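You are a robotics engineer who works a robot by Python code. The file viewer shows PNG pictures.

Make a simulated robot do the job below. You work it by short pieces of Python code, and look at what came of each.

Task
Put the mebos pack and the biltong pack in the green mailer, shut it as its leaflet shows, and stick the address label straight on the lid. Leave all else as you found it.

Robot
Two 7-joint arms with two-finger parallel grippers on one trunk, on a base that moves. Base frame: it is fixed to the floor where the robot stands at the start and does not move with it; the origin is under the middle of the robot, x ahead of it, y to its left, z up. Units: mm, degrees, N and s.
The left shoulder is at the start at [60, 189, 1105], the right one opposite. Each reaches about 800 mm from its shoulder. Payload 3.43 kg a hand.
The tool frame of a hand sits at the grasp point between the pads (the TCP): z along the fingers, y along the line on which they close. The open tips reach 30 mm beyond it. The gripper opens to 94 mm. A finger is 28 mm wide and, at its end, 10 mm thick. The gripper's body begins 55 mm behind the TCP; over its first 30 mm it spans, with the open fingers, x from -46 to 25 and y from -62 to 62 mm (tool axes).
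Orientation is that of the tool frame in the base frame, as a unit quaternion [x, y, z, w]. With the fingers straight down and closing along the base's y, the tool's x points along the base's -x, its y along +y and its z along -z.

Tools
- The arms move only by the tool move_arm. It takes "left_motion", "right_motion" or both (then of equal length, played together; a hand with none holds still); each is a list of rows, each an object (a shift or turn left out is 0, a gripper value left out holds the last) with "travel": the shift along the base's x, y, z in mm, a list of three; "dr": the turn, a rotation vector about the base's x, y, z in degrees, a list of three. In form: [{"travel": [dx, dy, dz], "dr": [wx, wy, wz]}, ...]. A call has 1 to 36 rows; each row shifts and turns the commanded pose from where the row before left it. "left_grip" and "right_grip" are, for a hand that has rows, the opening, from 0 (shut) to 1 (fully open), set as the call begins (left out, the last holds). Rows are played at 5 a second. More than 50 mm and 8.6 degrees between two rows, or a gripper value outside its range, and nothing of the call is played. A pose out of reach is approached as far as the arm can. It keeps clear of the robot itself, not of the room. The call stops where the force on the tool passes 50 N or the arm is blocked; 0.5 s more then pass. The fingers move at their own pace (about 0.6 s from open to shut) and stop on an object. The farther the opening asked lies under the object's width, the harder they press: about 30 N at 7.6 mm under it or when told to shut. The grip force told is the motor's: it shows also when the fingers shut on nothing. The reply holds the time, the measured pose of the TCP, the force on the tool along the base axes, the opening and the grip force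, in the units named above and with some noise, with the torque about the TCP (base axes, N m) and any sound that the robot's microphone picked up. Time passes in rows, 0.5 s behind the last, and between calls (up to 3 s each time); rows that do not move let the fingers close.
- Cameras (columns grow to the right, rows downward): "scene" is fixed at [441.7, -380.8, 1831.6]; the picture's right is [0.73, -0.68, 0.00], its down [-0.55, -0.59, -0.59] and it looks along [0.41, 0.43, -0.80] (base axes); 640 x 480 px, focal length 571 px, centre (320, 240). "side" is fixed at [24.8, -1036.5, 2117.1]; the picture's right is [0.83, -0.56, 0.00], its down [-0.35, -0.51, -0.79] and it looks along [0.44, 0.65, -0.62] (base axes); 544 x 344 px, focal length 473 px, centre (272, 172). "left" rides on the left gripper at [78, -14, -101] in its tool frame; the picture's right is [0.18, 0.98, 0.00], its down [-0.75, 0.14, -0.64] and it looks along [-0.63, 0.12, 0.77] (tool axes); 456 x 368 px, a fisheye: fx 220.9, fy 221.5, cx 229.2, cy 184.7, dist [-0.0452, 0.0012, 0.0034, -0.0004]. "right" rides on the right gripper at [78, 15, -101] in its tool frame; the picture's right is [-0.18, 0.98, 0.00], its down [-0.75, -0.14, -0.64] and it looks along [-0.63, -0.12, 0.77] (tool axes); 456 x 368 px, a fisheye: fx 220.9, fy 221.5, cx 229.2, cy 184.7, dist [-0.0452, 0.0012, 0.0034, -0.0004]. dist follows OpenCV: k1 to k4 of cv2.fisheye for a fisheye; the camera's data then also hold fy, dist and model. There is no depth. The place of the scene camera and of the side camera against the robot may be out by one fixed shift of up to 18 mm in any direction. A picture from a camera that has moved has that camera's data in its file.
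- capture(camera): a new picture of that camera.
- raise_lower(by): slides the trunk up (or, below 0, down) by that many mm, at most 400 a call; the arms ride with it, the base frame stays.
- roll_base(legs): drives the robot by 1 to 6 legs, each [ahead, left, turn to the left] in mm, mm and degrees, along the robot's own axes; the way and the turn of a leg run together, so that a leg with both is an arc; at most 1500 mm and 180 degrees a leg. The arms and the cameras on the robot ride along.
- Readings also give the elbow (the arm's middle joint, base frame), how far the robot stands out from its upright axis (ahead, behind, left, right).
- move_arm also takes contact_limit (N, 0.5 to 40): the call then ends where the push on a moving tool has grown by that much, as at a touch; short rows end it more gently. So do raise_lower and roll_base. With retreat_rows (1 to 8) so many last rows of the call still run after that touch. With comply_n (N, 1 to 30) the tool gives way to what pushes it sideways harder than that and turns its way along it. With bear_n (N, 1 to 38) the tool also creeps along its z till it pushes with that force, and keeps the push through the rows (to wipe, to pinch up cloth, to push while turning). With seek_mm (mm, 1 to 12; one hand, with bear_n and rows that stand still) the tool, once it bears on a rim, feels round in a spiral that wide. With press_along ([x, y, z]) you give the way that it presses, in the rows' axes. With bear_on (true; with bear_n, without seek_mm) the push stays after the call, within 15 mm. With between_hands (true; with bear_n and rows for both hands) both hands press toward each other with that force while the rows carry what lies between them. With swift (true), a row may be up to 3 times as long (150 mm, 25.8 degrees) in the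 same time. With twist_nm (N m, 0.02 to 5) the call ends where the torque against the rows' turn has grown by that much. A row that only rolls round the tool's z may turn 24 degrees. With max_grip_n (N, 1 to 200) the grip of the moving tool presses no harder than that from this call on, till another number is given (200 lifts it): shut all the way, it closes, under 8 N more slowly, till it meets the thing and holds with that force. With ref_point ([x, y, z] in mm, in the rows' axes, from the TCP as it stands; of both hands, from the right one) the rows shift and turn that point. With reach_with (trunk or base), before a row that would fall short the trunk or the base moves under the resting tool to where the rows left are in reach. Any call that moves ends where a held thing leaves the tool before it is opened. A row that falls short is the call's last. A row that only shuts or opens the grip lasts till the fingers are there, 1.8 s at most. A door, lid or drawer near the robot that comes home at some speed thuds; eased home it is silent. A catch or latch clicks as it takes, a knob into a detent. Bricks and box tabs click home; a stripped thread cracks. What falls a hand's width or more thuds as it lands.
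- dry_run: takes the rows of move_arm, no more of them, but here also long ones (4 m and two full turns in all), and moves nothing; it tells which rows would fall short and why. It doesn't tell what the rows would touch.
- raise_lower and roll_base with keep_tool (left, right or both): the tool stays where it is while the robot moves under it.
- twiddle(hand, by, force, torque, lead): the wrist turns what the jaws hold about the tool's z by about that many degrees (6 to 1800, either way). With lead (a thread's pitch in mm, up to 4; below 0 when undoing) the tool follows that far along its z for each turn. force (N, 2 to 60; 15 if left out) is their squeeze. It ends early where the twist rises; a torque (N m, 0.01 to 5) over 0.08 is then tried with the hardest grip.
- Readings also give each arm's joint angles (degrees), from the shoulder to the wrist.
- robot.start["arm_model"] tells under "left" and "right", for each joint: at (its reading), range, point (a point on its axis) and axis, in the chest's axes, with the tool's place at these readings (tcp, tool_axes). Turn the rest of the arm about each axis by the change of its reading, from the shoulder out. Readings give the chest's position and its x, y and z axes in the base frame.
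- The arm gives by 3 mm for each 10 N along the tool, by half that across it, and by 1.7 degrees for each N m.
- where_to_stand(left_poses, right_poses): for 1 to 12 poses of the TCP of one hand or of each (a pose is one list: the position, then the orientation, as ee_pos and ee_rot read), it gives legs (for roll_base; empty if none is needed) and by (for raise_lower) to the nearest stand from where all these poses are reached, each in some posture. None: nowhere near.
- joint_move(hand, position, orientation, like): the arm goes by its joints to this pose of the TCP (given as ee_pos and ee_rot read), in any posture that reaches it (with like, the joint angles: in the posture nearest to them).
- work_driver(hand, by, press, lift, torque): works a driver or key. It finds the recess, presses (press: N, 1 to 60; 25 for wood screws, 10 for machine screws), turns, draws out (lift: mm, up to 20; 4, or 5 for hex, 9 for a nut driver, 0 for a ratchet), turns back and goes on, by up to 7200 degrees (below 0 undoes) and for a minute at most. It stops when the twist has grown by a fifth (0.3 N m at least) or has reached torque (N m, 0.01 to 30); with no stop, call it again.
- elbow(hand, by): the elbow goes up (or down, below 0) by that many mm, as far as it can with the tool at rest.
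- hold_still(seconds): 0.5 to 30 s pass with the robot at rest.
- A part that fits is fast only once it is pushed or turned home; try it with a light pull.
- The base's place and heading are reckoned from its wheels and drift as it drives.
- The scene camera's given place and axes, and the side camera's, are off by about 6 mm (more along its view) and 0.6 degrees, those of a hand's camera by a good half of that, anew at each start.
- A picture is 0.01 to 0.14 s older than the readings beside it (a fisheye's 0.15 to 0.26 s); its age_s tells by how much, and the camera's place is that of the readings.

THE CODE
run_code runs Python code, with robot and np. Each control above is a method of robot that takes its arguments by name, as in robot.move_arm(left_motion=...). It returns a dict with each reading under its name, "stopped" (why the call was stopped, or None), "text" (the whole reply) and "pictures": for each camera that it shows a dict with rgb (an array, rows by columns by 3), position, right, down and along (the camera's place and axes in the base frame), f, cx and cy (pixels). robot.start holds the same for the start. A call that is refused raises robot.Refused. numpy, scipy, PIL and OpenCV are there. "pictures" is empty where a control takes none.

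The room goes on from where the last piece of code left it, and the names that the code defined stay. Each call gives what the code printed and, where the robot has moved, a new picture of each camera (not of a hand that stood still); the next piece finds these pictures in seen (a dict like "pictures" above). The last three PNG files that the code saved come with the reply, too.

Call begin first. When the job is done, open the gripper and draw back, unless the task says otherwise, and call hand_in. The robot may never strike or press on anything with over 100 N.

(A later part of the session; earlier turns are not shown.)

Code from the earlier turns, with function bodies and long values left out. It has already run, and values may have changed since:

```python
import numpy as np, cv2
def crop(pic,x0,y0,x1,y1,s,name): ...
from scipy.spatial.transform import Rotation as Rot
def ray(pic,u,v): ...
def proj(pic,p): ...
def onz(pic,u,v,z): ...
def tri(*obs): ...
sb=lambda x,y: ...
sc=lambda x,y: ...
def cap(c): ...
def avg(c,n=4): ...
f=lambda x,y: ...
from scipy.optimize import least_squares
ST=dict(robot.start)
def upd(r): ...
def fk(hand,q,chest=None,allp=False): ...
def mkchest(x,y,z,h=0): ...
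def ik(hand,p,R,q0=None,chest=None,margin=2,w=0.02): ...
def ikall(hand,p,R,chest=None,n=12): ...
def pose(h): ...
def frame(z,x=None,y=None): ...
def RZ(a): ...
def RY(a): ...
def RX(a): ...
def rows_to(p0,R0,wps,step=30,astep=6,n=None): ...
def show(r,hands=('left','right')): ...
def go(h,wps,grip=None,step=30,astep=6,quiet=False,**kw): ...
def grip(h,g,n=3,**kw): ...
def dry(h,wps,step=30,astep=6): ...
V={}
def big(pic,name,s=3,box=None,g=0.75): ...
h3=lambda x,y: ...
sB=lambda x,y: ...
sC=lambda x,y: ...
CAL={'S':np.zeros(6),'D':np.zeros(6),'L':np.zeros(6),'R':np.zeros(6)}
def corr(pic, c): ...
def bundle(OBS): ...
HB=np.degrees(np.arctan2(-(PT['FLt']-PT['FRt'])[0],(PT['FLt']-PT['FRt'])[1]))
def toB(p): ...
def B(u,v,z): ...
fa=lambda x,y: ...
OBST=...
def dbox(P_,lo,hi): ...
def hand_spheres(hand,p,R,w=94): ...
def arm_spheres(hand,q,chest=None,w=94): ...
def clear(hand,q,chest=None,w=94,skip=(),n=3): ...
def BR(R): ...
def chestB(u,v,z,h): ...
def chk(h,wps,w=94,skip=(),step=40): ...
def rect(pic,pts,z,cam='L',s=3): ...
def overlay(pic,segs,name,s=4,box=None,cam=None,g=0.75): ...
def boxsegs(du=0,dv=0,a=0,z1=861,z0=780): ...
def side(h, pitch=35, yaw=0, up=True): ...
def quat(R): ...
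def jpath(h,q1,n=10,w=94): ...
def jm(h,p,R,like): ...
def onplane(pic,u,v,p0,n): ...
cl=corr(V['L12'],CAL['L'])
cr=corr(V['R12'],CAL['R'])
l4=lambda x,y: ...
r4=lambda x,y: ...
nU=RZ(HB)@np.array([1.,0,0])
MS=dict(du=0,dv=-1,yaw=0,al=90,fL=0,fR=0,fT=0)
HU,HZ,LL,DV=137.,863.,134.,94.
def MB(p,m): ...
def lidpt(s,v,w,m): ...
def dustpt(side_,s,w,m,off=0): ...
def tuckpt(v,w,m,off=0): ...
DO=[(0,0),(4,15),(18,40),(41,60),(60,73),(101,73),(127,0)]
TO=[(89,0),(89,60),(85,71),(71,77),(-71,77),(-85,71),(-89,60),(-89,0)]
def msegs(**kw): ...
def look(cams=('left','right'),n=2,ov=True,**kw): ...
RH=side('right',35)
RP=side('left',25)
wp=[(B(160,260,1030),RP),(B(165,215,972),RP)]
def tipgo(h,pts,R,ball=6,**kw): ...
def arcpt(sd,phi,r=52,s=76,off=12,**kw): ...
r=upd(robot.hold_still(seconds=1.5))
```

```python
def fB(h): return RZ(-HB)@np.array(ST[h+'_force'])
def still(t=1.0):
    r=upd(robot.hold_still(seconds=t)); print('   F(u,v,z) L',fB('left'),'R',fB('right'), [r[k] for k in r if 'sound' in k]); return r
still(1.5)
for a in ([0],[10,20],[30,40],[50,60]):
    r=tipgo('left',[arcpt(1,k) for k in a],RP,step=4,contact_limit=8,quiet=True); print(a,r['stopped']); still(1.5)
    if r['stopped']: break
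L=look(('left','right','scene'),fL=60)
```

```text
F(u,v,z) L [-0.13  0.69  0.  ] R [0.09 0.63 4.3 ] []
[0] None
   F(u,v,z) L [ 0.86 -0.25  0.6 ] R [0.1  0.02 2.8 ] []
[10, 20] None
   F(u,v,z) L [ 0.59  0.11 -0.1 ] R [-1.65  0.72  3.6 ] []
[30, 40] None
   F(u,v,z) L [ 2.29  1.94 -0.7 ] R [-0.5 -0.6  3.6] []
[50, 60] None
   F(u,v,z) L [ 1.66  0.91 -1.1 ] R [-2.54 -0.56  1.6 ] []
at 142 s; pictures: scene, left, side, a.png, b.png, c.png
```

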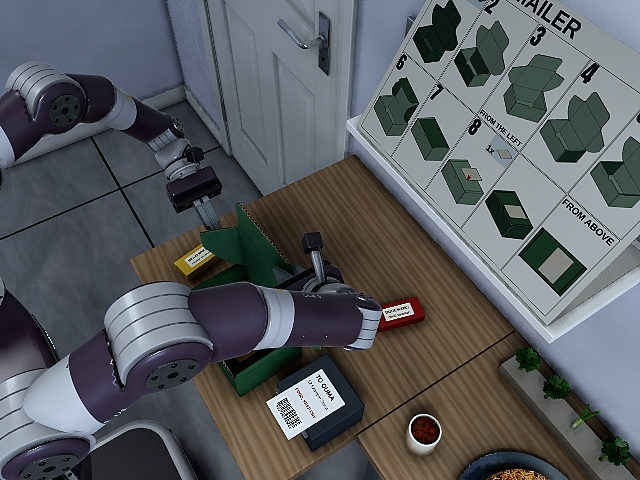

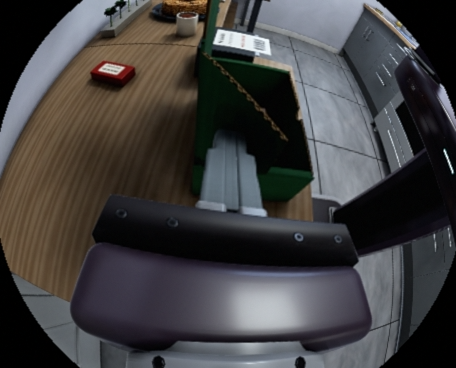

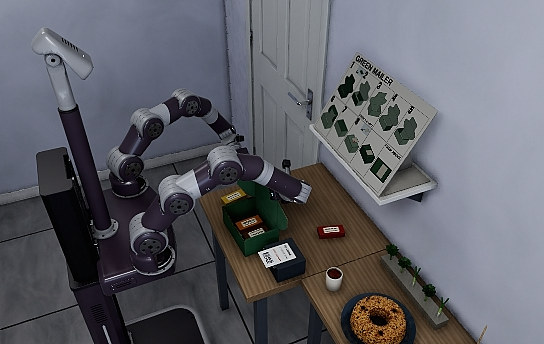

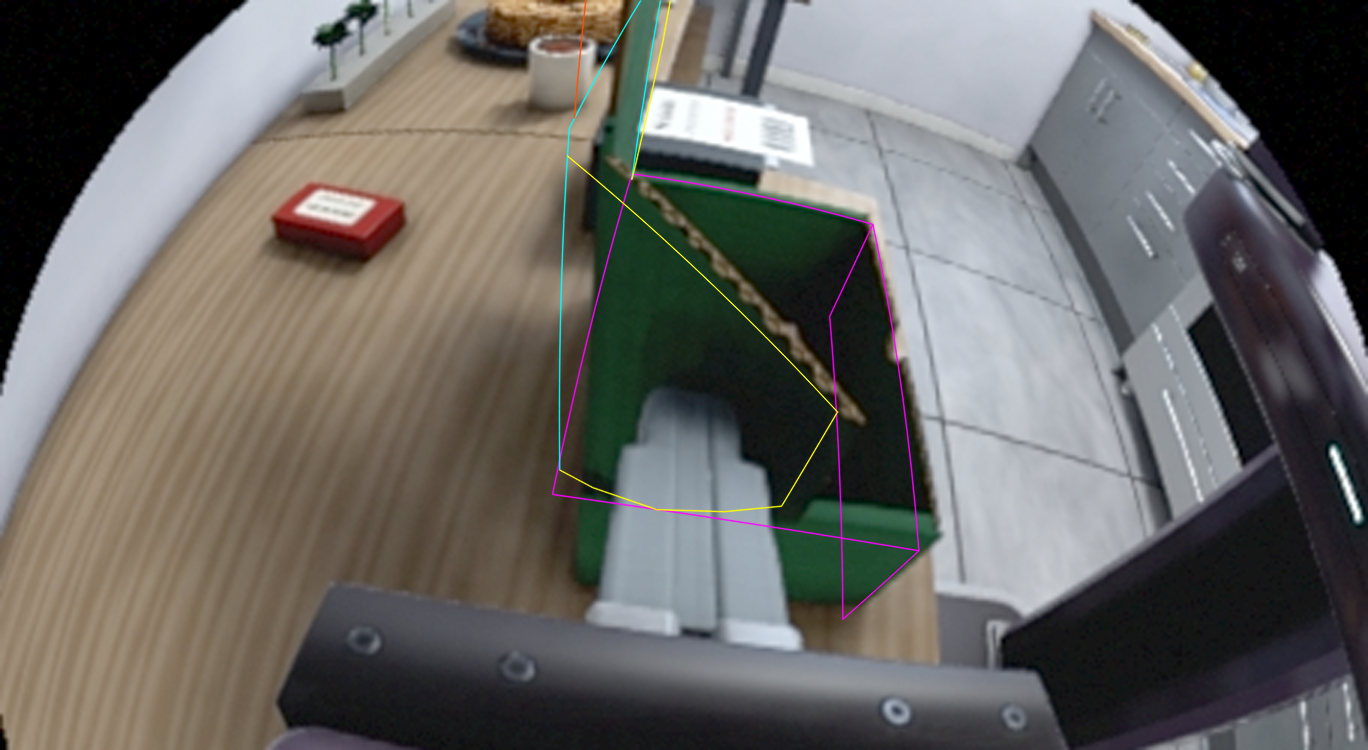

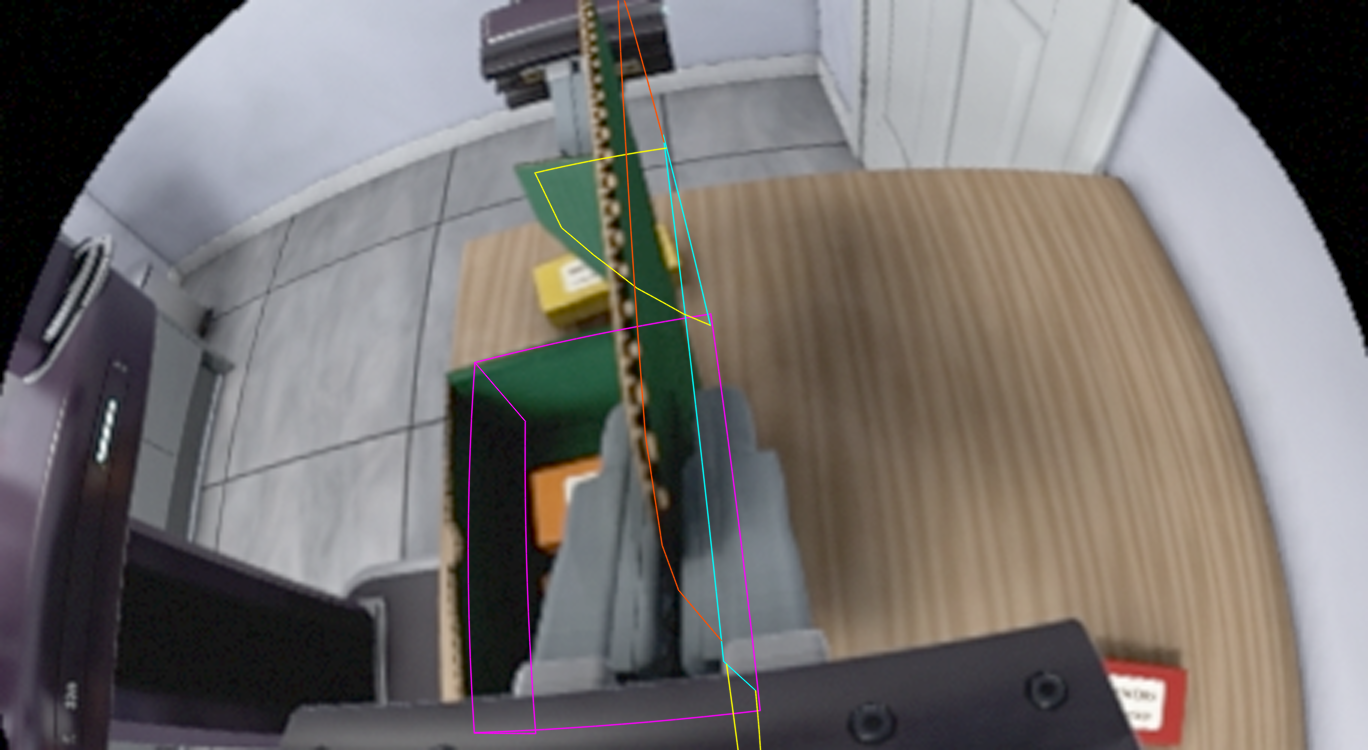

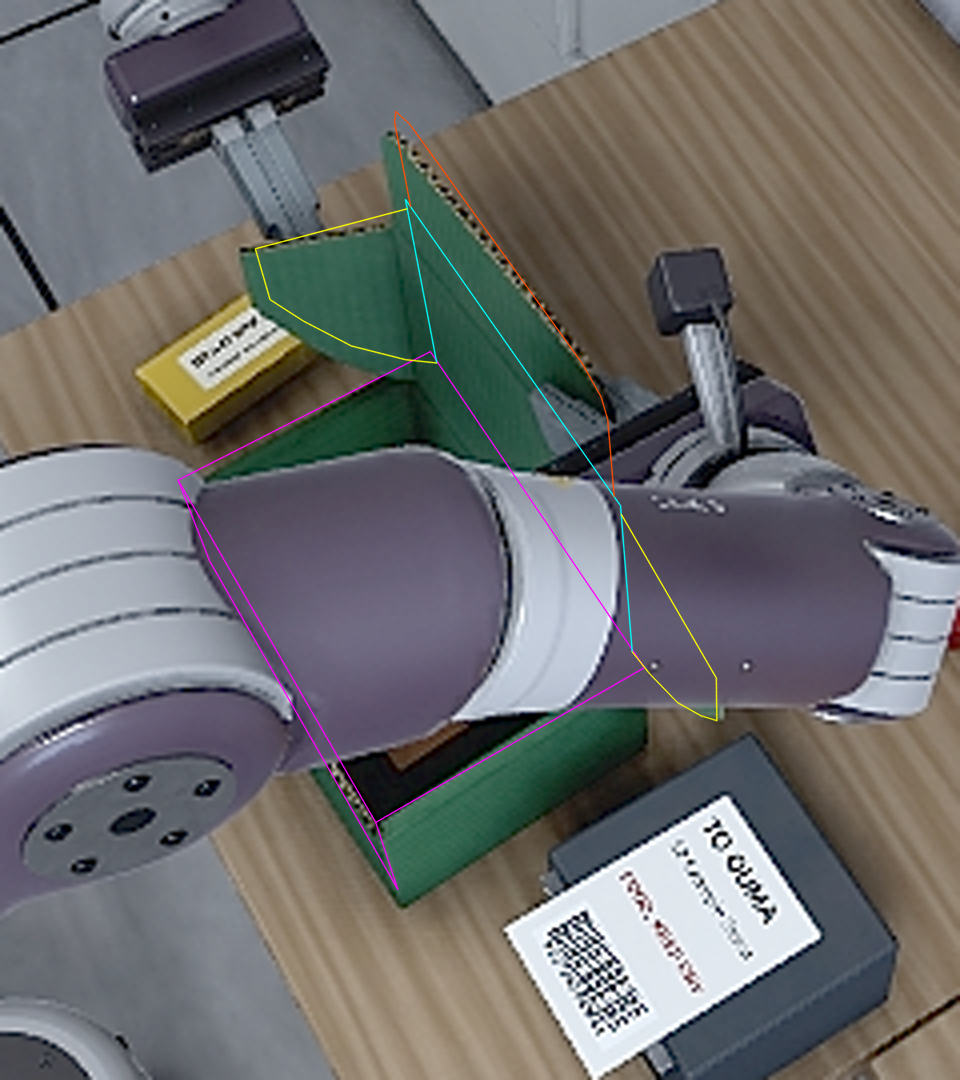

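```python
CROP={'left':((0,0),3,'L'),'right':((0,0),3,'R'),'scene':((140,170),4,'S'),'side':((190,130),6,'D')}
def feat(n,m):
    F={'FLt':(0,103,861),'FRt':(0,-103,861),'FLb':(0,103,780),'FRb':(0,-103,780),'BLt':(138,103,861),'BRt':(138,-103,861),'BLb':(138,103,780),'BRb':(138,-103,780)}
    if n in F: p=F[n]
    elif n in('dL','dR'): p=dustpt(1 if n=='dL' else -1,101,73,m)
    elif n in('dL2','dR2'): p=dustpt(1 if n=='dL2' else -1,60,73,m)
    elif n in('dL0','dR0'): p=dustpt(1 if n=='dL0' else -1,127,0,m)
    elif n in('cL','cR'): p=lidpt(LL,89 if n=='cL' else -89,0,m)
    elif n in('tL','tR'): p=tuckpt(83 if n=='tL' else -83,72,m)
    return MB(p,m)
def fit(L,obs,free,**init):
    m=dict(MS); m.update(init)
    def res(x):
        mm=dict(m); mm.update(dict(zip(free,x))); r=[]
        for c,n,xy in obs:
            o,s,k=CROP[c]; uv=np.array(o)+(np.array(xy)+.5)/s-.5
            r+=list(proj(corr(L[c],CAL[k]),feat(n,mm))[0]-uv)
        return np.array(r)
    s=least_squares(res,[m[k] for k in free],loss='soft_l1',f_scale=2)
    out={k:round(float(v),1) for k,v in zip(free,s.x)}; print(out,np.linalg.norm(res(s.x).reshape(-1,2),axis=1).round(1)); return out
o=fit(L,[('scene','FRb',(403,908)),('scene','dL',(241,250)),('left','dL',(862,422)),('left','dL0',(612,160)),('left','FLt',(942,535)),('right','FLt',(447,372)),('right','dL',(515,165))],['du','dv','yaw','fL'],fL=55)
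for a in ([62,70],[80,90],[98]):
    r=tipgo('left',[arcpt(1,k,du=o['du'],dv=o['dv'],yaw=o['yaw']) for k in a],RP,step=4,contact_limit=8,quiet=True); print(a,r['stopped']); still(1.5)
    if r['stopped']: break
L=look(('left','right','scene'),fL=95,**{k:o[k] for k in ('du','dv','yaw')})
```

```text
{'du': -5.6, 'dv': -6.0, 'yaw': 2.2, 'fL': 53.4} [1.1 0.3 1.9 1.9 1.5 4.4 3.6]
[62, 70] None
   F(u,v,z) L [1.89 0.24 0.9 ] R [-1.82  0.48  3.  ] []
[80, 90] None
   F(u,v,z) L [1.39 2.39 0.  ] R [-0.03 -1.53  1.9 ] []
[98] None
   F(u,v,z) L [ 1.82  0.64 -0.7 ] R [-1.34 -1.57  2.7 ] []
at 151 s; pictures: scene, left, side, a.png, b.png, c.png
```

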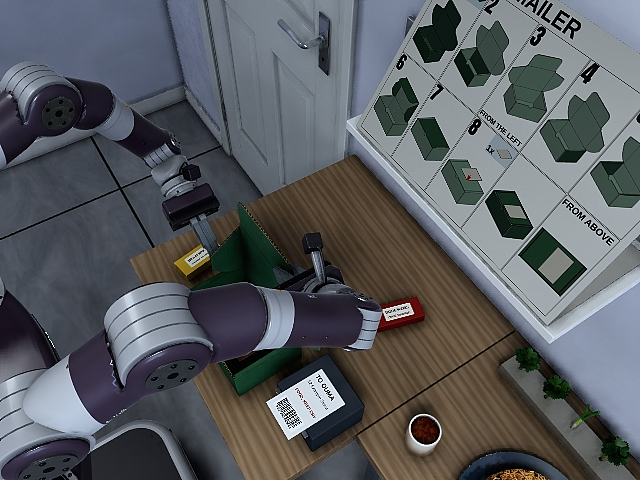

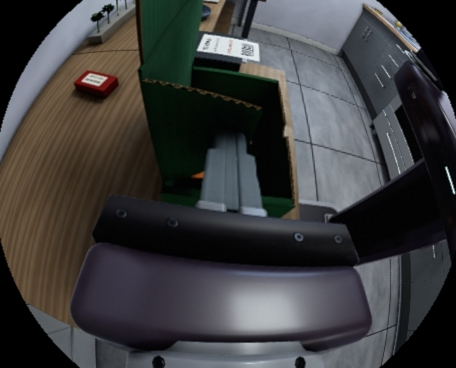

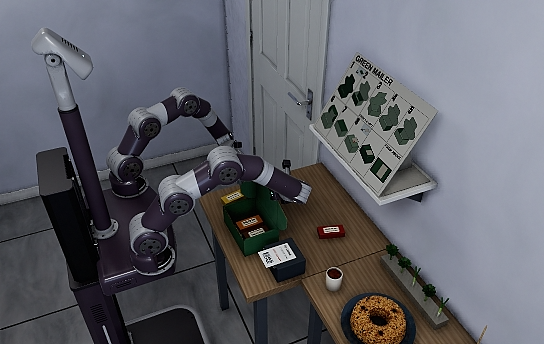

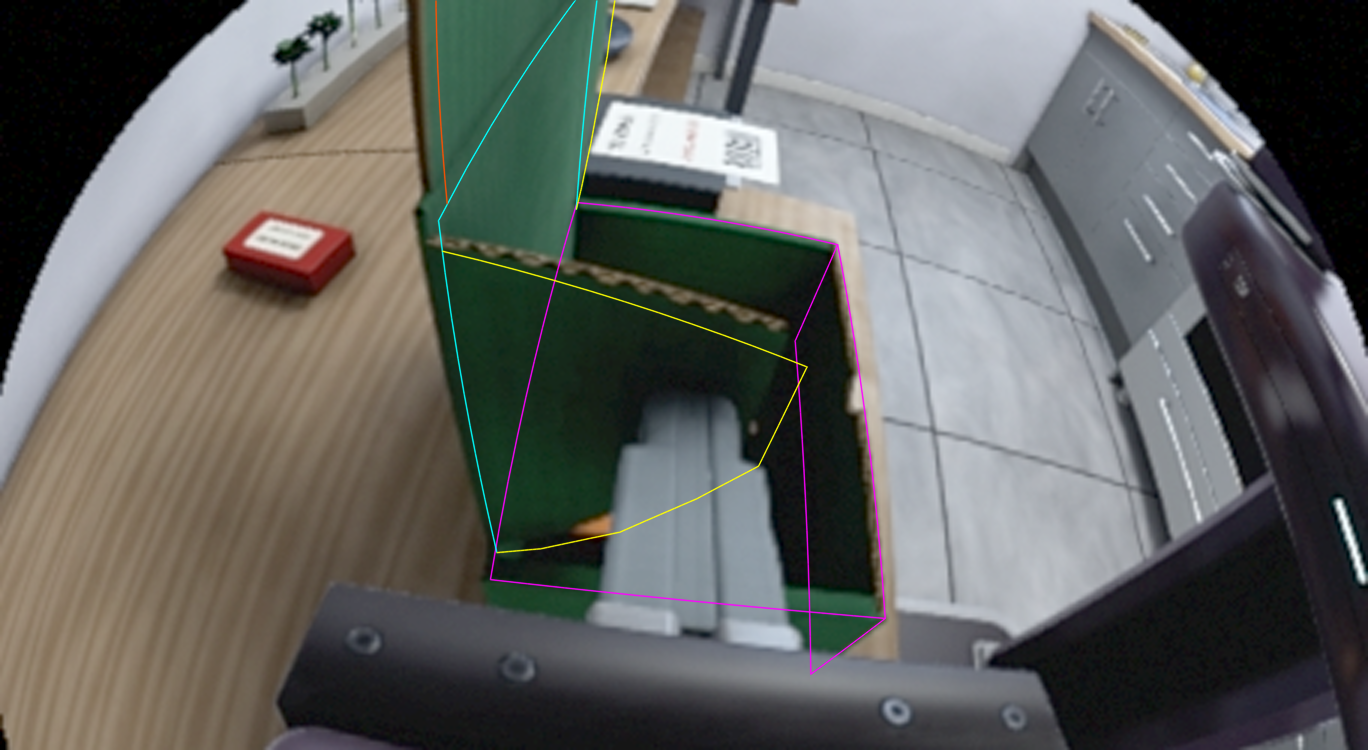

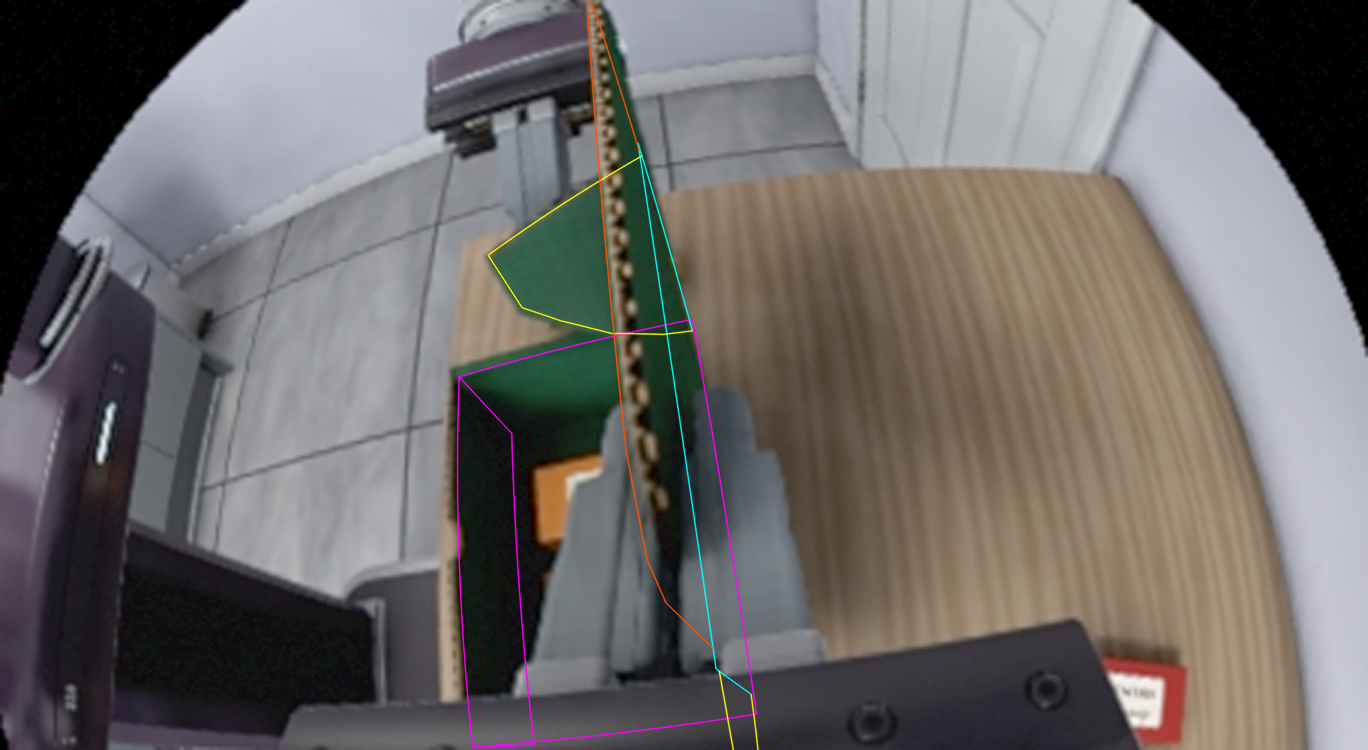

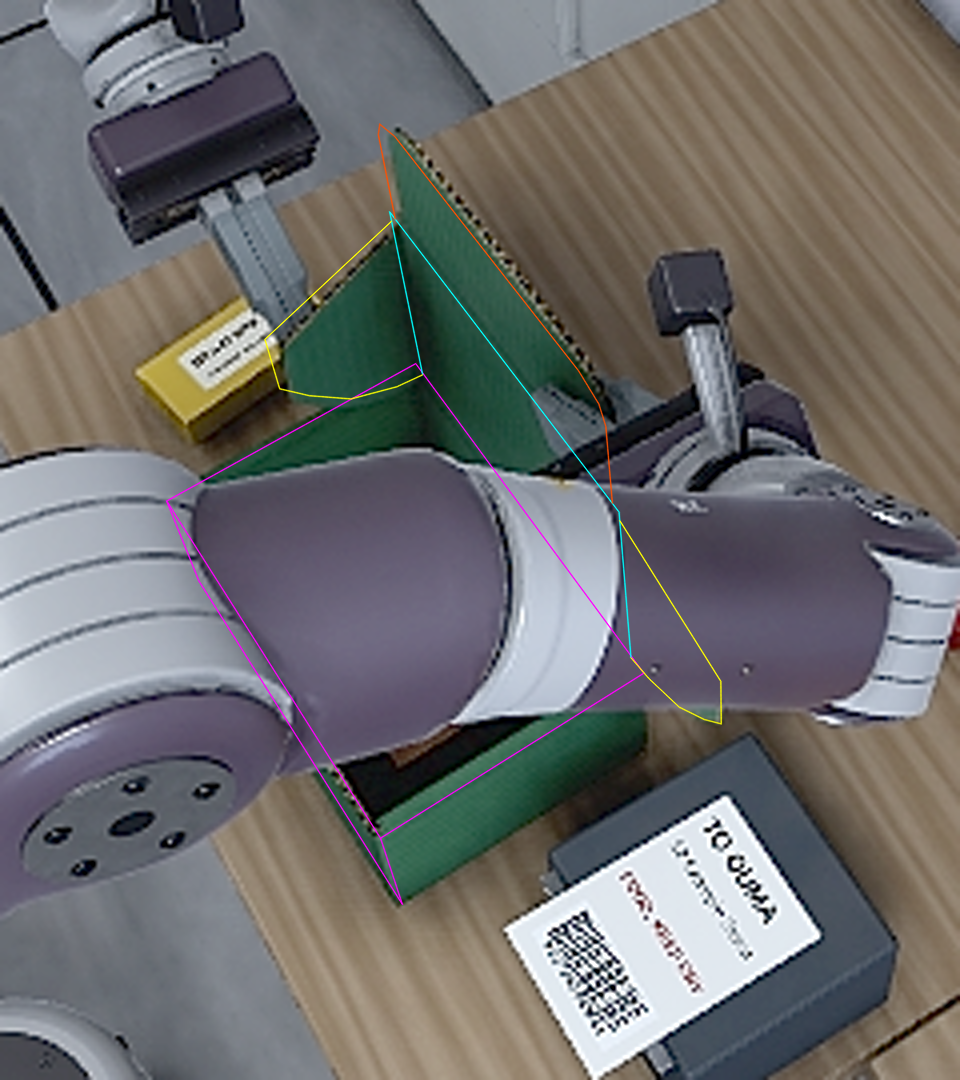

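```python
MS.update(du=-4,dv=-6,yaw=1.8)
o=fit(L,[('scene','dL',(281,342)),('left','dL',(788,326)),('right','dL',(487,256))],['fL'],fL=100)
r=tipgo('left',[arcpt(1,k,r=rr,off=of) for k,rr,of in [(85,52,14),(70,52,16),(55,52,20),(45,55,45)]],RP,step=6,quiet=True); still(2)
L=look(('left','right','scene'),fL=70)
```

```text
{'fL': 102.4} [1.9 2.  4.8]
   F(u,v,z) L [ 0.13 -0.18 -0.9 ] R [ 0.06 -0.9   2.7 ] []
at 156 s; pictures: scene, left, side, a.png, b.png, c.png
```

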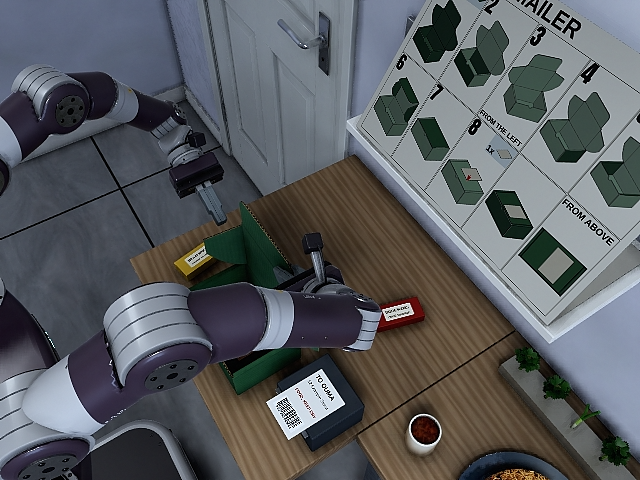

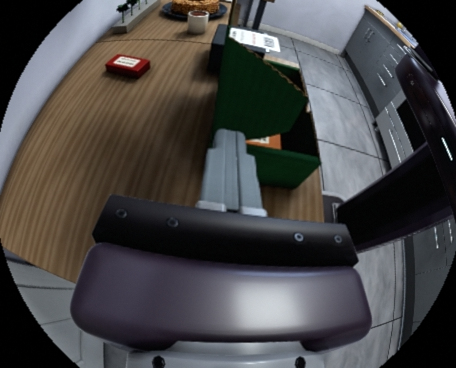

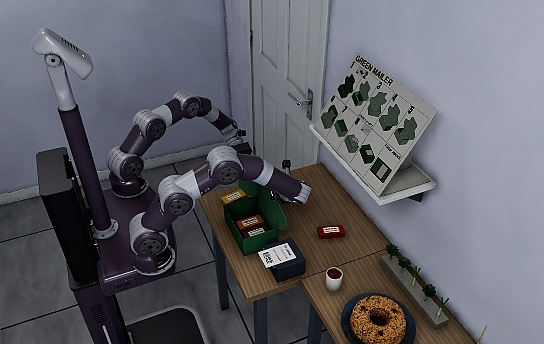

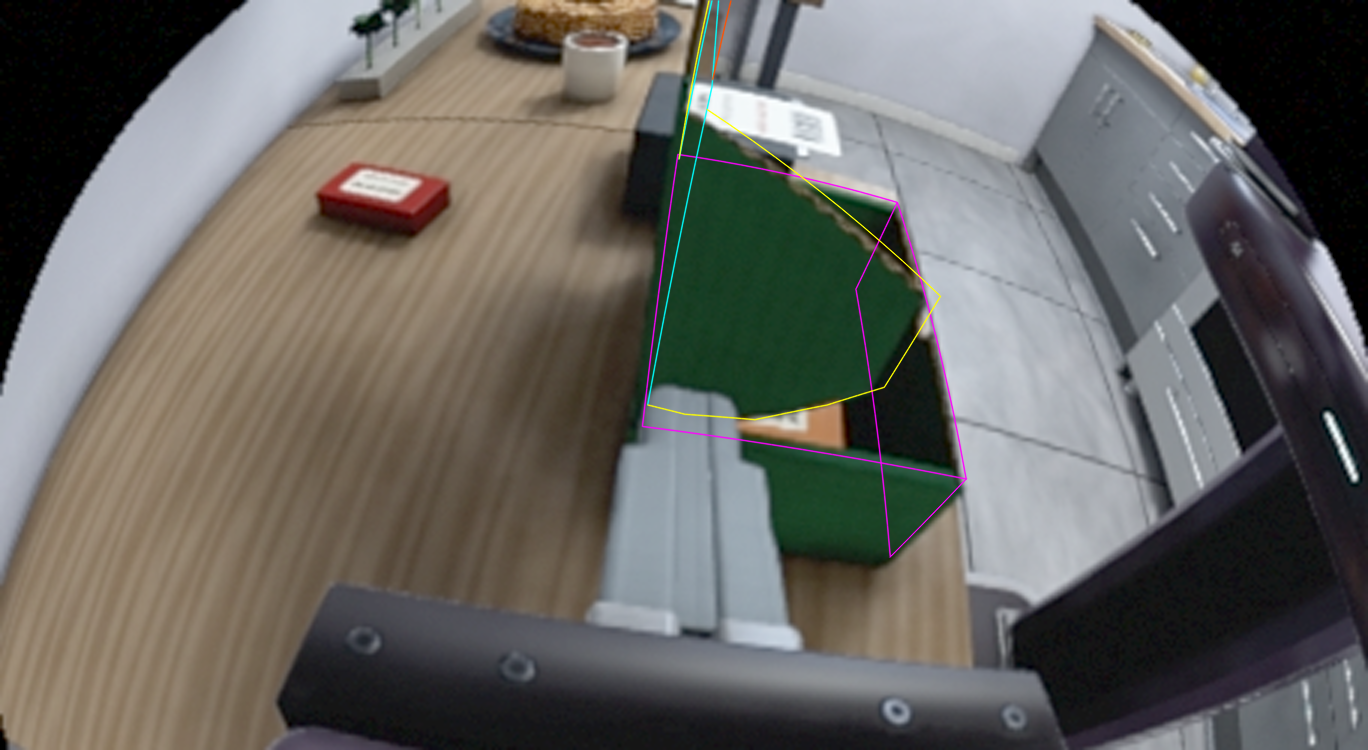

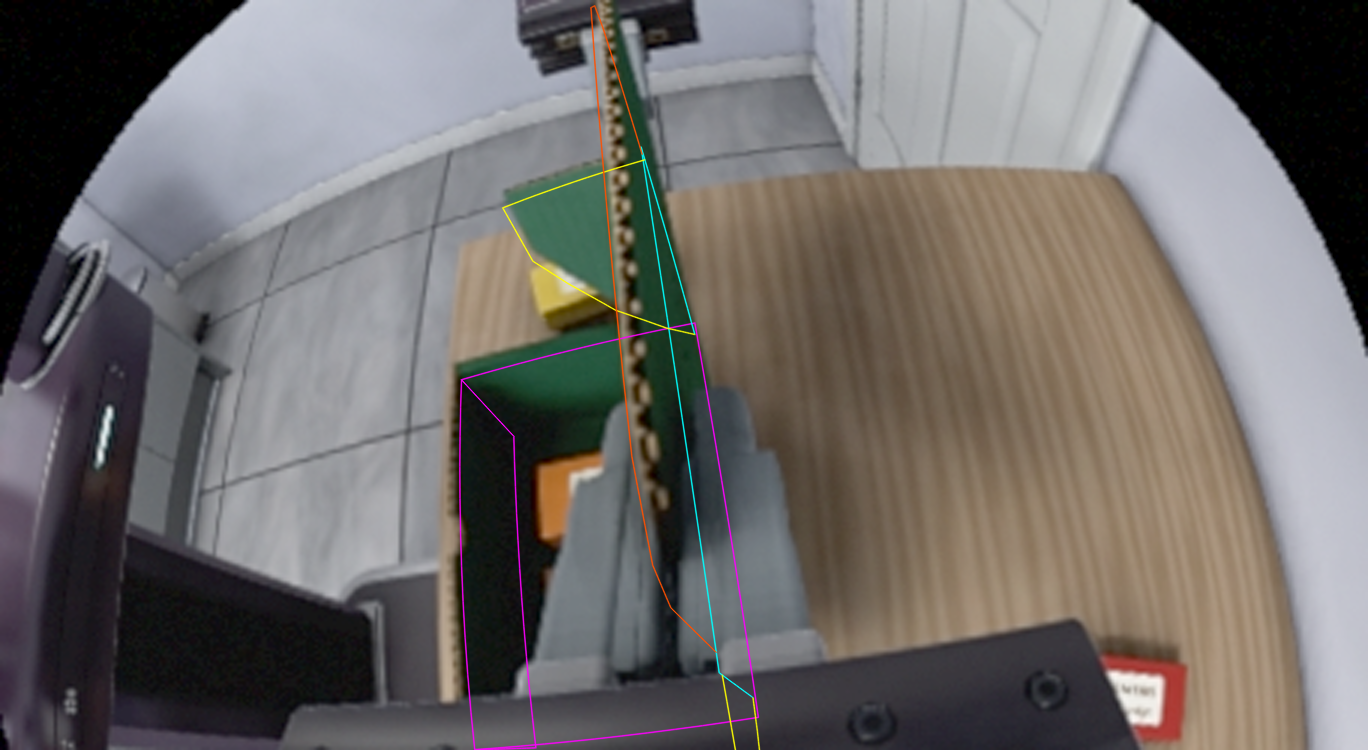

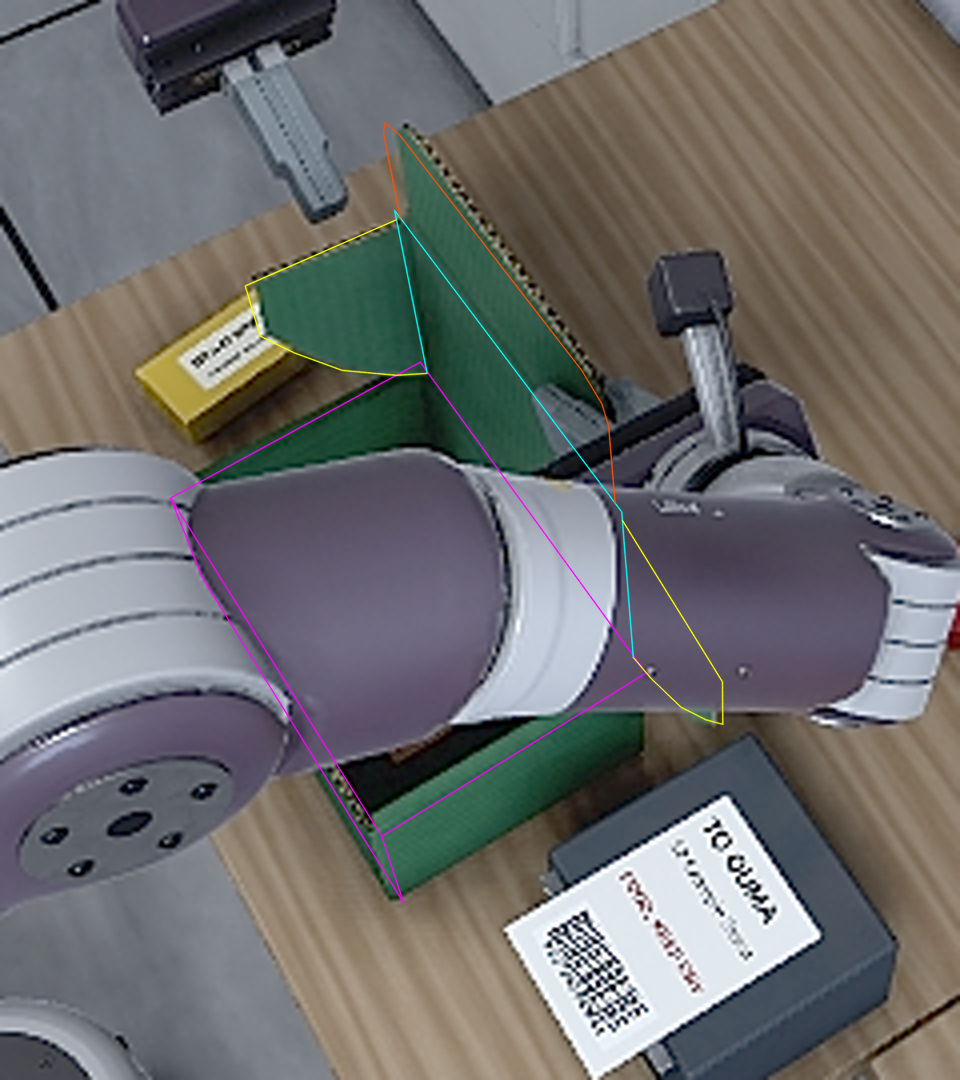

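```python
MS.update(du=-2,dv=-3,yaw=0.5,fL=70)
def about(p,R,c,axis,ang):
    Q=Rot.from_rotvec(np.array(axis)*np.radians(ang)).as_matrix(); return c+Q@(p-c),Q@R
vB=RZ(HB)@np.array([0,1.,0])
for h,s in (('left',1),('right',-1)):
  for pitch,v0,rad in [(45,45,55),(55,30,55),(65,20,58)]:
    p=B(137,s*v0,997+rad); R=side(h,pitch); q=ST[h+'_joint angles']; print(h,pitch)
    for a in (0,25,50,75,100):
        pp,RR=about(p,R,B(137,0,997),-vB,a); q,ep,er=ik(h,pp,RR,q); print('   ',a,q,ep,er,clear(h,q,None,6,skip=('lid','dust'),n=1))
```

```text
left 45
    0 [  -0.2   31.4   16.6   77.  -129.3  -66.1 -116.3] 0.0 0.0 [(133, 'shelf', 'hand')]
    25 [  -0.2   11.8   33.3   91.3 -107.7  -47.9 -154.6] 0.0 0.0 [(156, 'back', 'hand')]
    50 [   0.   -16.    82.    64.2  -99.9  -46.9 -170. ] 12.2 8.1 [(145, 'wl', 'hand')]
    75 [  -0.9  -16.    93.    47.2 -106.3  -47.5 -170. ] 41.2 28.5 [(136, 'back', 'hand')]
    100 [  -7.3  -16.    93.    45.3 -114.1  -34.8 -170. ] 64.8 49.7 [(127, 'back', 'hand')]
left 55
    0 [  -5.4   30.5   15.    75.8 -139.7  -62.  -105.4] 0.0 0.0 [(127, 'shelf', 'hand')]
    25 [  -6.7    6.9   35.7   90.4 -116.4  -36.3 -141.3] 0.0 0.0 [(155, 'back', 'hand')]
    50 [  -8.4  -16.    70.1   79.   -95.4  -29.  -170. ] 10.4 8.4 [(146, 'back', 'hand')]
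    75 [ -10.3  -16.    80.7   64.6 -102.3  -26.6 -170. ] 42.9 29.6 [(130, 'back', 'hand')]
    100 [ -18.2  -16.    93.    49.2 -109.9  -10.5 -170. ] 74.0 47.7 [(113, 'back', 'hand')]
left 65
    0 [ -10.4   30.6   13.6   73.  -151.7  -61.3  -93.3] 0.0 0.0 [(126, 'shelf', 'hand')]
    25 [ -13.2    5.7   33.5   91.1 -134.9  -27.4 -119.3] 0.0 0.0 [(156, 'back', 'hand')]
    50 [ -16.7  -16.    63.7   86.4  -90.   -12.3 -170. ] 8.6 7.4 [(148, 'back', 'hand')]
    75 [ -22.1  -16.    69.9   79.1  -95.4   -1.9 -170. ] 36.0 29.6 [(136, 'back', 'hand')]
    100 [ -30.4  -16.    93.    76.2 -162.    53.  -102.6] 29.9 22.5 [(88, 'front', 'hand')]
right 45
    0 [   0.5   34.5    9.4   82.3 -129.   -65.5 -117.5] 0.0 0.0 [(126, 'shelf', 'hand')]
    25 [   0.5   16.2   24.4   97.8 -106.1  -47.5 -157.3] 0.0 0.0 [(156, 'back', 'hand')]
    50 [   0.8  -16.    81.4   65.  -100.2  -47.2 -170. ] 12.5 8.4 [(146, 'back', 'hand')]
    75 [  -0.1  -16.    93.    47.3 -106.5  -48.2 -170. ] 41.8 28.7 [(135, 'back', 'hand')]
    100 [  -6.4  -16.    93.    45.3 -114.2  -35.7 -170. ] 65.4 49.9 [(127, 'back', 'hand')]
right 55
    0 [  -4.7   33.6    7.7   81.2 -139.3  -61.2 -106.5] 0.0 0.0 [(126, 'shelf', 'hand')]
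    25 [  -6.    11.2   27.    96.9 -113.9  -35.6 -144.8] 0.0 0.0 [(155, 'back', 'hand')]
    50 [  -7.6  -16.    69.5   79.8  -95.6  -29.2 -170. ] 10.7 8.6 [(146, 'back', 'hand')]
    75 [  -9.8  -16.    79.    66.8 -102.4  -26.1 -170. ] 42.2 30.0 [(131, 'back', 'hand')]
    100 [ -17.   -16.    93.    49.1 -110.   -12.  -170. ] 75.0 48.0 [(113, 'back', 'hand')]
right 65
    0 [  -9.7   33.7    6.1   78.6 -151.3  -60.3  -94.2] 0.0 0.0 [(125, 'shelf', 'hand')]
    25 [ -12.5    9.7   25.1   97.3 -131.9  -26.1 -122.9] 0.0 0.0 [(158, 'back', 'hand')]
    50 [ -16.   -16.    63.    87.2  -90.2  -12.5 -170. ] 8.8 7.6 [(149, 'back', 'hand')]
    75 [ -21.4  -16.    69.    80.2  -95.5   -2.1 -170. ] 36.0 29.9 [(137, 'back', 'hand')]
    100 [ -29.8  -16.    93.    76.4 -162.    53.  -102.6] 31.2 22.8 [(87, 'front', 'hand')]
at 156 s; pictures: none, as the robot has not moved
```

```python
def cloud(**kw):
    m=dict(MS); m.update(kw); C={}
    from matplotlib.path import Path
    return C
def inpoly(poly,pts): return np.array([cv2.pointPolygonTest(np.float32(poly),(float(a),float(b)),True)>=-0.5 for a,b in pts])
_g=np.array([(s,w) for s in np.arange(0,128,4.) for w in np.r_[np.arange(0,73,4.),73]]); _D=_g[inpoly(DO,_g)]
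_g=np.array([(v,w) for v in np.arange(-89,90,4.45) for w in np.r_[np.arange(0,77,4.),77]]); _T=_g[inpoly(TO,_g)]
def cloud(**kw):
    m=dict(MS); m.update(kw)
    C={'dL':[dustpt(1,s,w,m) for s,w in _D],'dR':[dustpt(-1,s,w,m) for s,w in _D],'tuck':[tuckpt(v,w,m) for v,w in _T],
       'lidp':[lidpt(s,v,0,m) for s in np.linspace(0,LL,24) for v in np.linspace(-94,94,33)],
       'rim':[(u,v,z) for z in (861,840,820) for u,v in [(0,k) for k in np.linspace(-103,103,40)]+[(k,sv) for sv in (-103,-96,96,103) for k in np.linspace(0,138,28)]+[(138,k) for k in np.linspace(-103,103,40)]]}
    T=RZ(HB+m['yaw']); o=MB([0,0,0],m)
    return {k:np.array(v,float)@T.T+o for k,v in C.items()}
def mclear(h,q=None,pR=None,w=0,skip=(),C=None,**kw):
    if q is not None: S,r,tag=arm_spheres(h,q,None,w)
    else: S,r=hand_spheres(h,*pR,w)
    C=C or cloud(**kw); out={}
    for k,v in C.items():
        if k in skip: continue
        out[k]=int((np.linalg.norm(S[:,None]-v[None],axis=2)-r[:,None]).min())
    return out
for k in ('lid','dust','front','back','wl','wr'): OBST.pop(k)
h='left'
for zc in (1105,1030):
  ch=(np.array(ST['chest position'])*[1,1,0]+[0,0,zc],np.array(ST['chest axes']).T)
  for pitch,v0,rad in [(45,45,55),(55,35,55)]:
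    p=B(137,v0,997+rad); R=side(h,pitch,up=False); q=np.array([0,30,15,75,-130,-65,64]); print(zc,pitch)
    for a in (0,25,50,75,100):
        pp,RR=about(p,R,B(137,0,997),-vB,a); q,ep,er=ik(h,pp,RR,q,ch); print('   ',a,q,ep,er,mclear(h,pR=(pp,RR),w=6,skip=('tuck',),fR=70))
```

```text
1105 45
    0 [  -0.2   31.1   16.7   76.8 -129.4  -66.3   64. ] 0.0 0.0 {'dL': 65, 'dR': 124, 'lidp': 26, 'rim': 162}
    25 [  -0.2   11.5   33.3   91.2 -108.   -48.    25.9] 0.0 0.0 {'dL': 63, 'dR': 123, 'lidp': 25, 'rim': 156}
    50 [ -0.2  -5.1  58.   93.5 -74.2 -47.3 -22.6] 0.0 0.0 {'dL': 52, 'dR': 122, 'lidp': 24, 'rim': 144}
    75 [ -0.2  -7.8  76.9  89.  -51.3 -64.9 -62.1] 0.0 0.0 {'dL': 23, 'dR': 120, 'lidp': 24, 'rim': 99}
    100 [ -0.2   5.9  88.2  72.5 -45.  -87.6 -87.6] 0.0 0.0 {'dL': 6, 'dR': 119, 'lidp': 21, 'rim': 48}
1105 55
    0 [  -4.8   30.4   14.6   76.  -139.9  -62.5   74.3] 0.0 0.0 {'dL': 69, 'dR': 115, 'lidp': 24, 'rim': 160}
    25 [  -6.     7.    34.9   91.  -116.8  -36.9   38.4] 0.0 0.0 {'dL': 68, 'dR': 114, 'lidp': 24, 'rim': 155}
    50 [ -7.4 -16.   67.1  90.4 -66.1 -32.4 -22.3] 0.0 0.0 {'dL': 65, 'dR': 113, 'lidp': 23, 'rim': 146}
    75 [ -8.7 -16.   82.2  90.9 -32.1 -57.8 -69. ] 0.0 0.0 {'dL': 40, 'dR': 112, 'lidp': 23, 'rim': 101}
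    100 [ -8.9   1.8  93.   73.6 -26.5 -87.8 -90.6] 0.0 0.0 {'dL': 25, 'dR': 110, 'lidp': 20, 'rim': 47}
1030 45
    0 [  -0.2   28.2   11.3   73.5 -132.6  -74.    73.3] 0.0 0.0 {'dL': 65, 'dR': 124, 'lidp': 26, 'rim': 162}
    25 [  -0.2    8.3   24.3   91.7 -117.   -52.5   40. ] 0.0 0.0 {'dL': 63, 'dR': 123, 'lidp': 25, 'rim': 156}
    50 [ -0.2 -10.   47.3  97.6 -85.1 -45.2  -6.9] 0.0 0.0 {'dL': 52, 'dR': 122, 'lidp': 24, 'rim': 144}
    75 [ -0.2 -16.   65.5  98.5 -55.7 -58.9 -52.9] 0.0 0.0 {'dL': 23, 'dR': 120, 'lidp': 24, 'rim': 99}
    100 [ -0.2  -8.1  80.5  86.7 -45.5 -82.3 -82.3] 0.0 0.0 {'dL': 6, 'dR': 119, 'lidp': 21, 'rim': 48}
1030 55
    0 [  -4.8   28.3    9.3   71.3 -143.1  -72.    82.6] 0.0 0.0 {'dL': 69, 'dR': 115, 'lidp': 24, 'rim': 160}
    25 [  -6.     5.8   23.3   92.1 -128.5  -43.2   53.7] 0.0 0.0 {'dL': 68, 'dR': 114, 'lidp': 24, 'rim': 155}
    50 [ -7.4 -16.   49.6  98.5 -81.3 -29.7  -4.7] 0.0 0.0 {'dL': 65, 'dR': 113, 'lidp': 23, 'rim': 146}
    75 [ -8.7 -16.   59.6 107.3 -34.5 -52.6 -64.9] 0.0 0.0 {'dL': 40, 'dR': 112, 'lidp': 23, 'rim': 101}
    100 [ -8.9  -6.6  76.6  94.4 -26.6 -84.3 -88.8] 0.0 0.0 {'dL': 25, 'dR': 110, 'lidp': 20, 'rim': 47}
at 156 s; pictures: none, as the robot has not moved
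```

```python
def roll(h,ang,n=None):
    p,R=pose(h); n=n or int(np.ceil(abs(ang)/15))
    r=upd(robot.move_arm(**{h+'_motion':[{'travel':[0,0,0],'dr':(R[:,2]*ang/n).tolist()}]*n})); show(r,(h,)); return r
grip('right',0.4,n=3,max_grip_n=200)
go('right',[(B(138,-150,1089),RH),(B(150,-240,1060),RH)],step=20)
LH=side('left',50,up=False)
go('left',[(B(125,230,1020),RP),(B(130,180,1150),side('left',45))],step=25)
r=robot.dry_run(left_motion=[{'travel':[0,0,0],'dr':(pose('left')[1][:,2]*60).tolist()}]*3); print(r['text'])
print(ST['left_joint angles'],ST.get('left joints allow a turn about the tool\'s z of'))
q=np.array(ST['left_joint angles']); p0,Ra=fk('left',q); q[6]+=10; p1,Rb_=fk('left',q); print(np.degrees(Rot.from_matrix(Rb_@Ra.T).as_rotvec())@Ra[:,2])
```

```text
t=157.3 stopped=None
 right p=[ 729.8   12.7 1036.3] z=[ 0.15  0.81 -0.57] x=[0.1  0.56 0.82] F=[0.7, -0.2, 0.0] w=37.4 gf=0.1 q=[7.1, 37.8, 11.7, 81.9, -121.2, -72.1, -128.5]
t=159.8 stopped=None
 right p=[ 709.8 -153.7 1058.9] z=[ 0.15  0.81 -0.57] x=[0.11 0.56 0.82] F=[0.0, 0.2, 0.4] w=37.4 gf=0.1 q=[25.3, 48.9, 5.1, 64.1, -131.9, -92.0, -126.9]
t=163.0 stopped=None
 left p=[ 764.9  266.2 1149.3] z=[-0.13 -0.69 -0.71] x=[-0.13 -0.7   0.7 ] F=[-1.2, -0.5, 0.2] w=0.1 gf=23.4 q=[16.4, 29.8, 9.6, 68.3, -137.5, -88.5, -114.1]
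left hand would fall short: row 2, 3 (row 2: joint 4, 7 at its end (1 is at the shoulder); short by 2.0 mm and 46.0 degrees; another posture of the arm reaches the last pose; with reach_with the robot looks for a place from which the rows are in reach)
[16.4, 29.8, 9.6, 68.3, -137.5, -88.5, -114.1] [60.0, -280.0]
-9.999795578013522
at 163 s; pictures: scene, right, left, side
```

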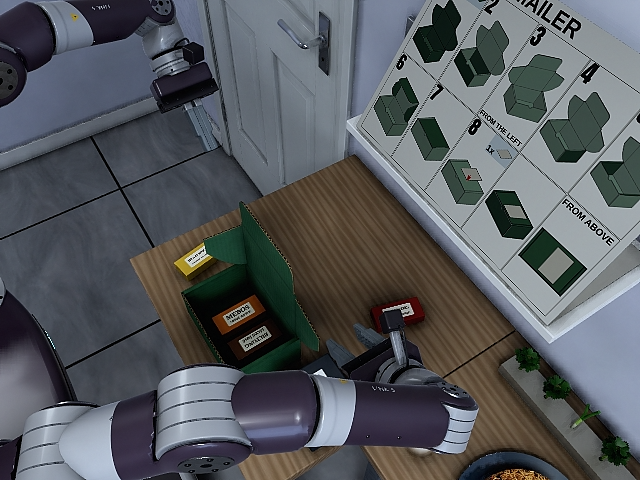

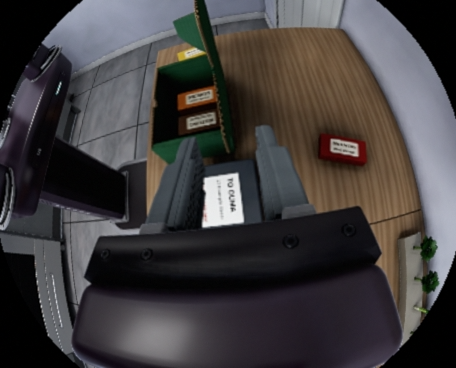

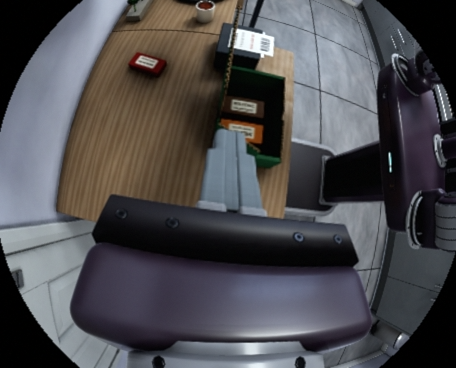

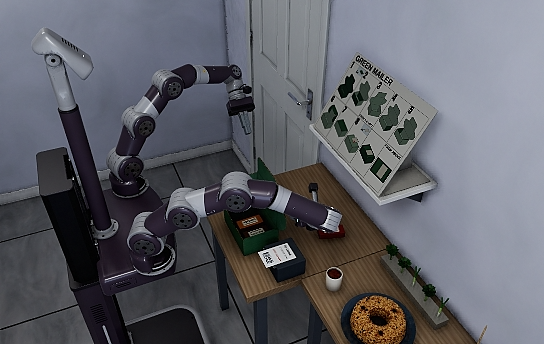

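```python
roll('left',-180)
zL=LH[:,2]; pH=B(137,38,1052)
go('left',[(pH-zL*75,LH)],grip=0.45,step=20,max_grip_n=200)
RPR=side('right',25)
go('right',[(B(166,-215,972),RPR)],grip=0,step=20)
L=look(('left','right','scene'))
```

```text
t=165.8 stopped=None
 left p=[ 764.8  266.4 1149.4] z=[-0.12 -0.69 -0.71] x=[ 0.13  0.7  -0.71] F=[-0.3, -0.8, 0.7] w=0.1 gf=23.7 q=[16.4, 32.8, 2.7, 73.0, -137.4, -87.7, 65.3]
t=167.6 stopped=None
 left p=[ 755.4  169.6 1108.5] z=[-0.12 -0.63 -0.77] x=[ 0.15  0.75 -0.64] F=[1.0, 0.4, 0.0] w=42.4 gf=0.1 q=[3.2, 30.9, 6.0, 77.9, -137.9, -73.4, 70.5]
t=169.0 stopped=None
 right p=[ 732.  -129.4  970.9] z=[ 0.17  0.89 -0.42] x=[0.07 0.42 0.91] F=[0.0, 0.8, -0.1] w=0.1 gf=24.3 q=[23.4, 61.9, 8.5, 58.3, -123.4, -90.6, -134.7]
at 169 s; pictures: scene, right, left, side, a.png, b.png, c.png
```

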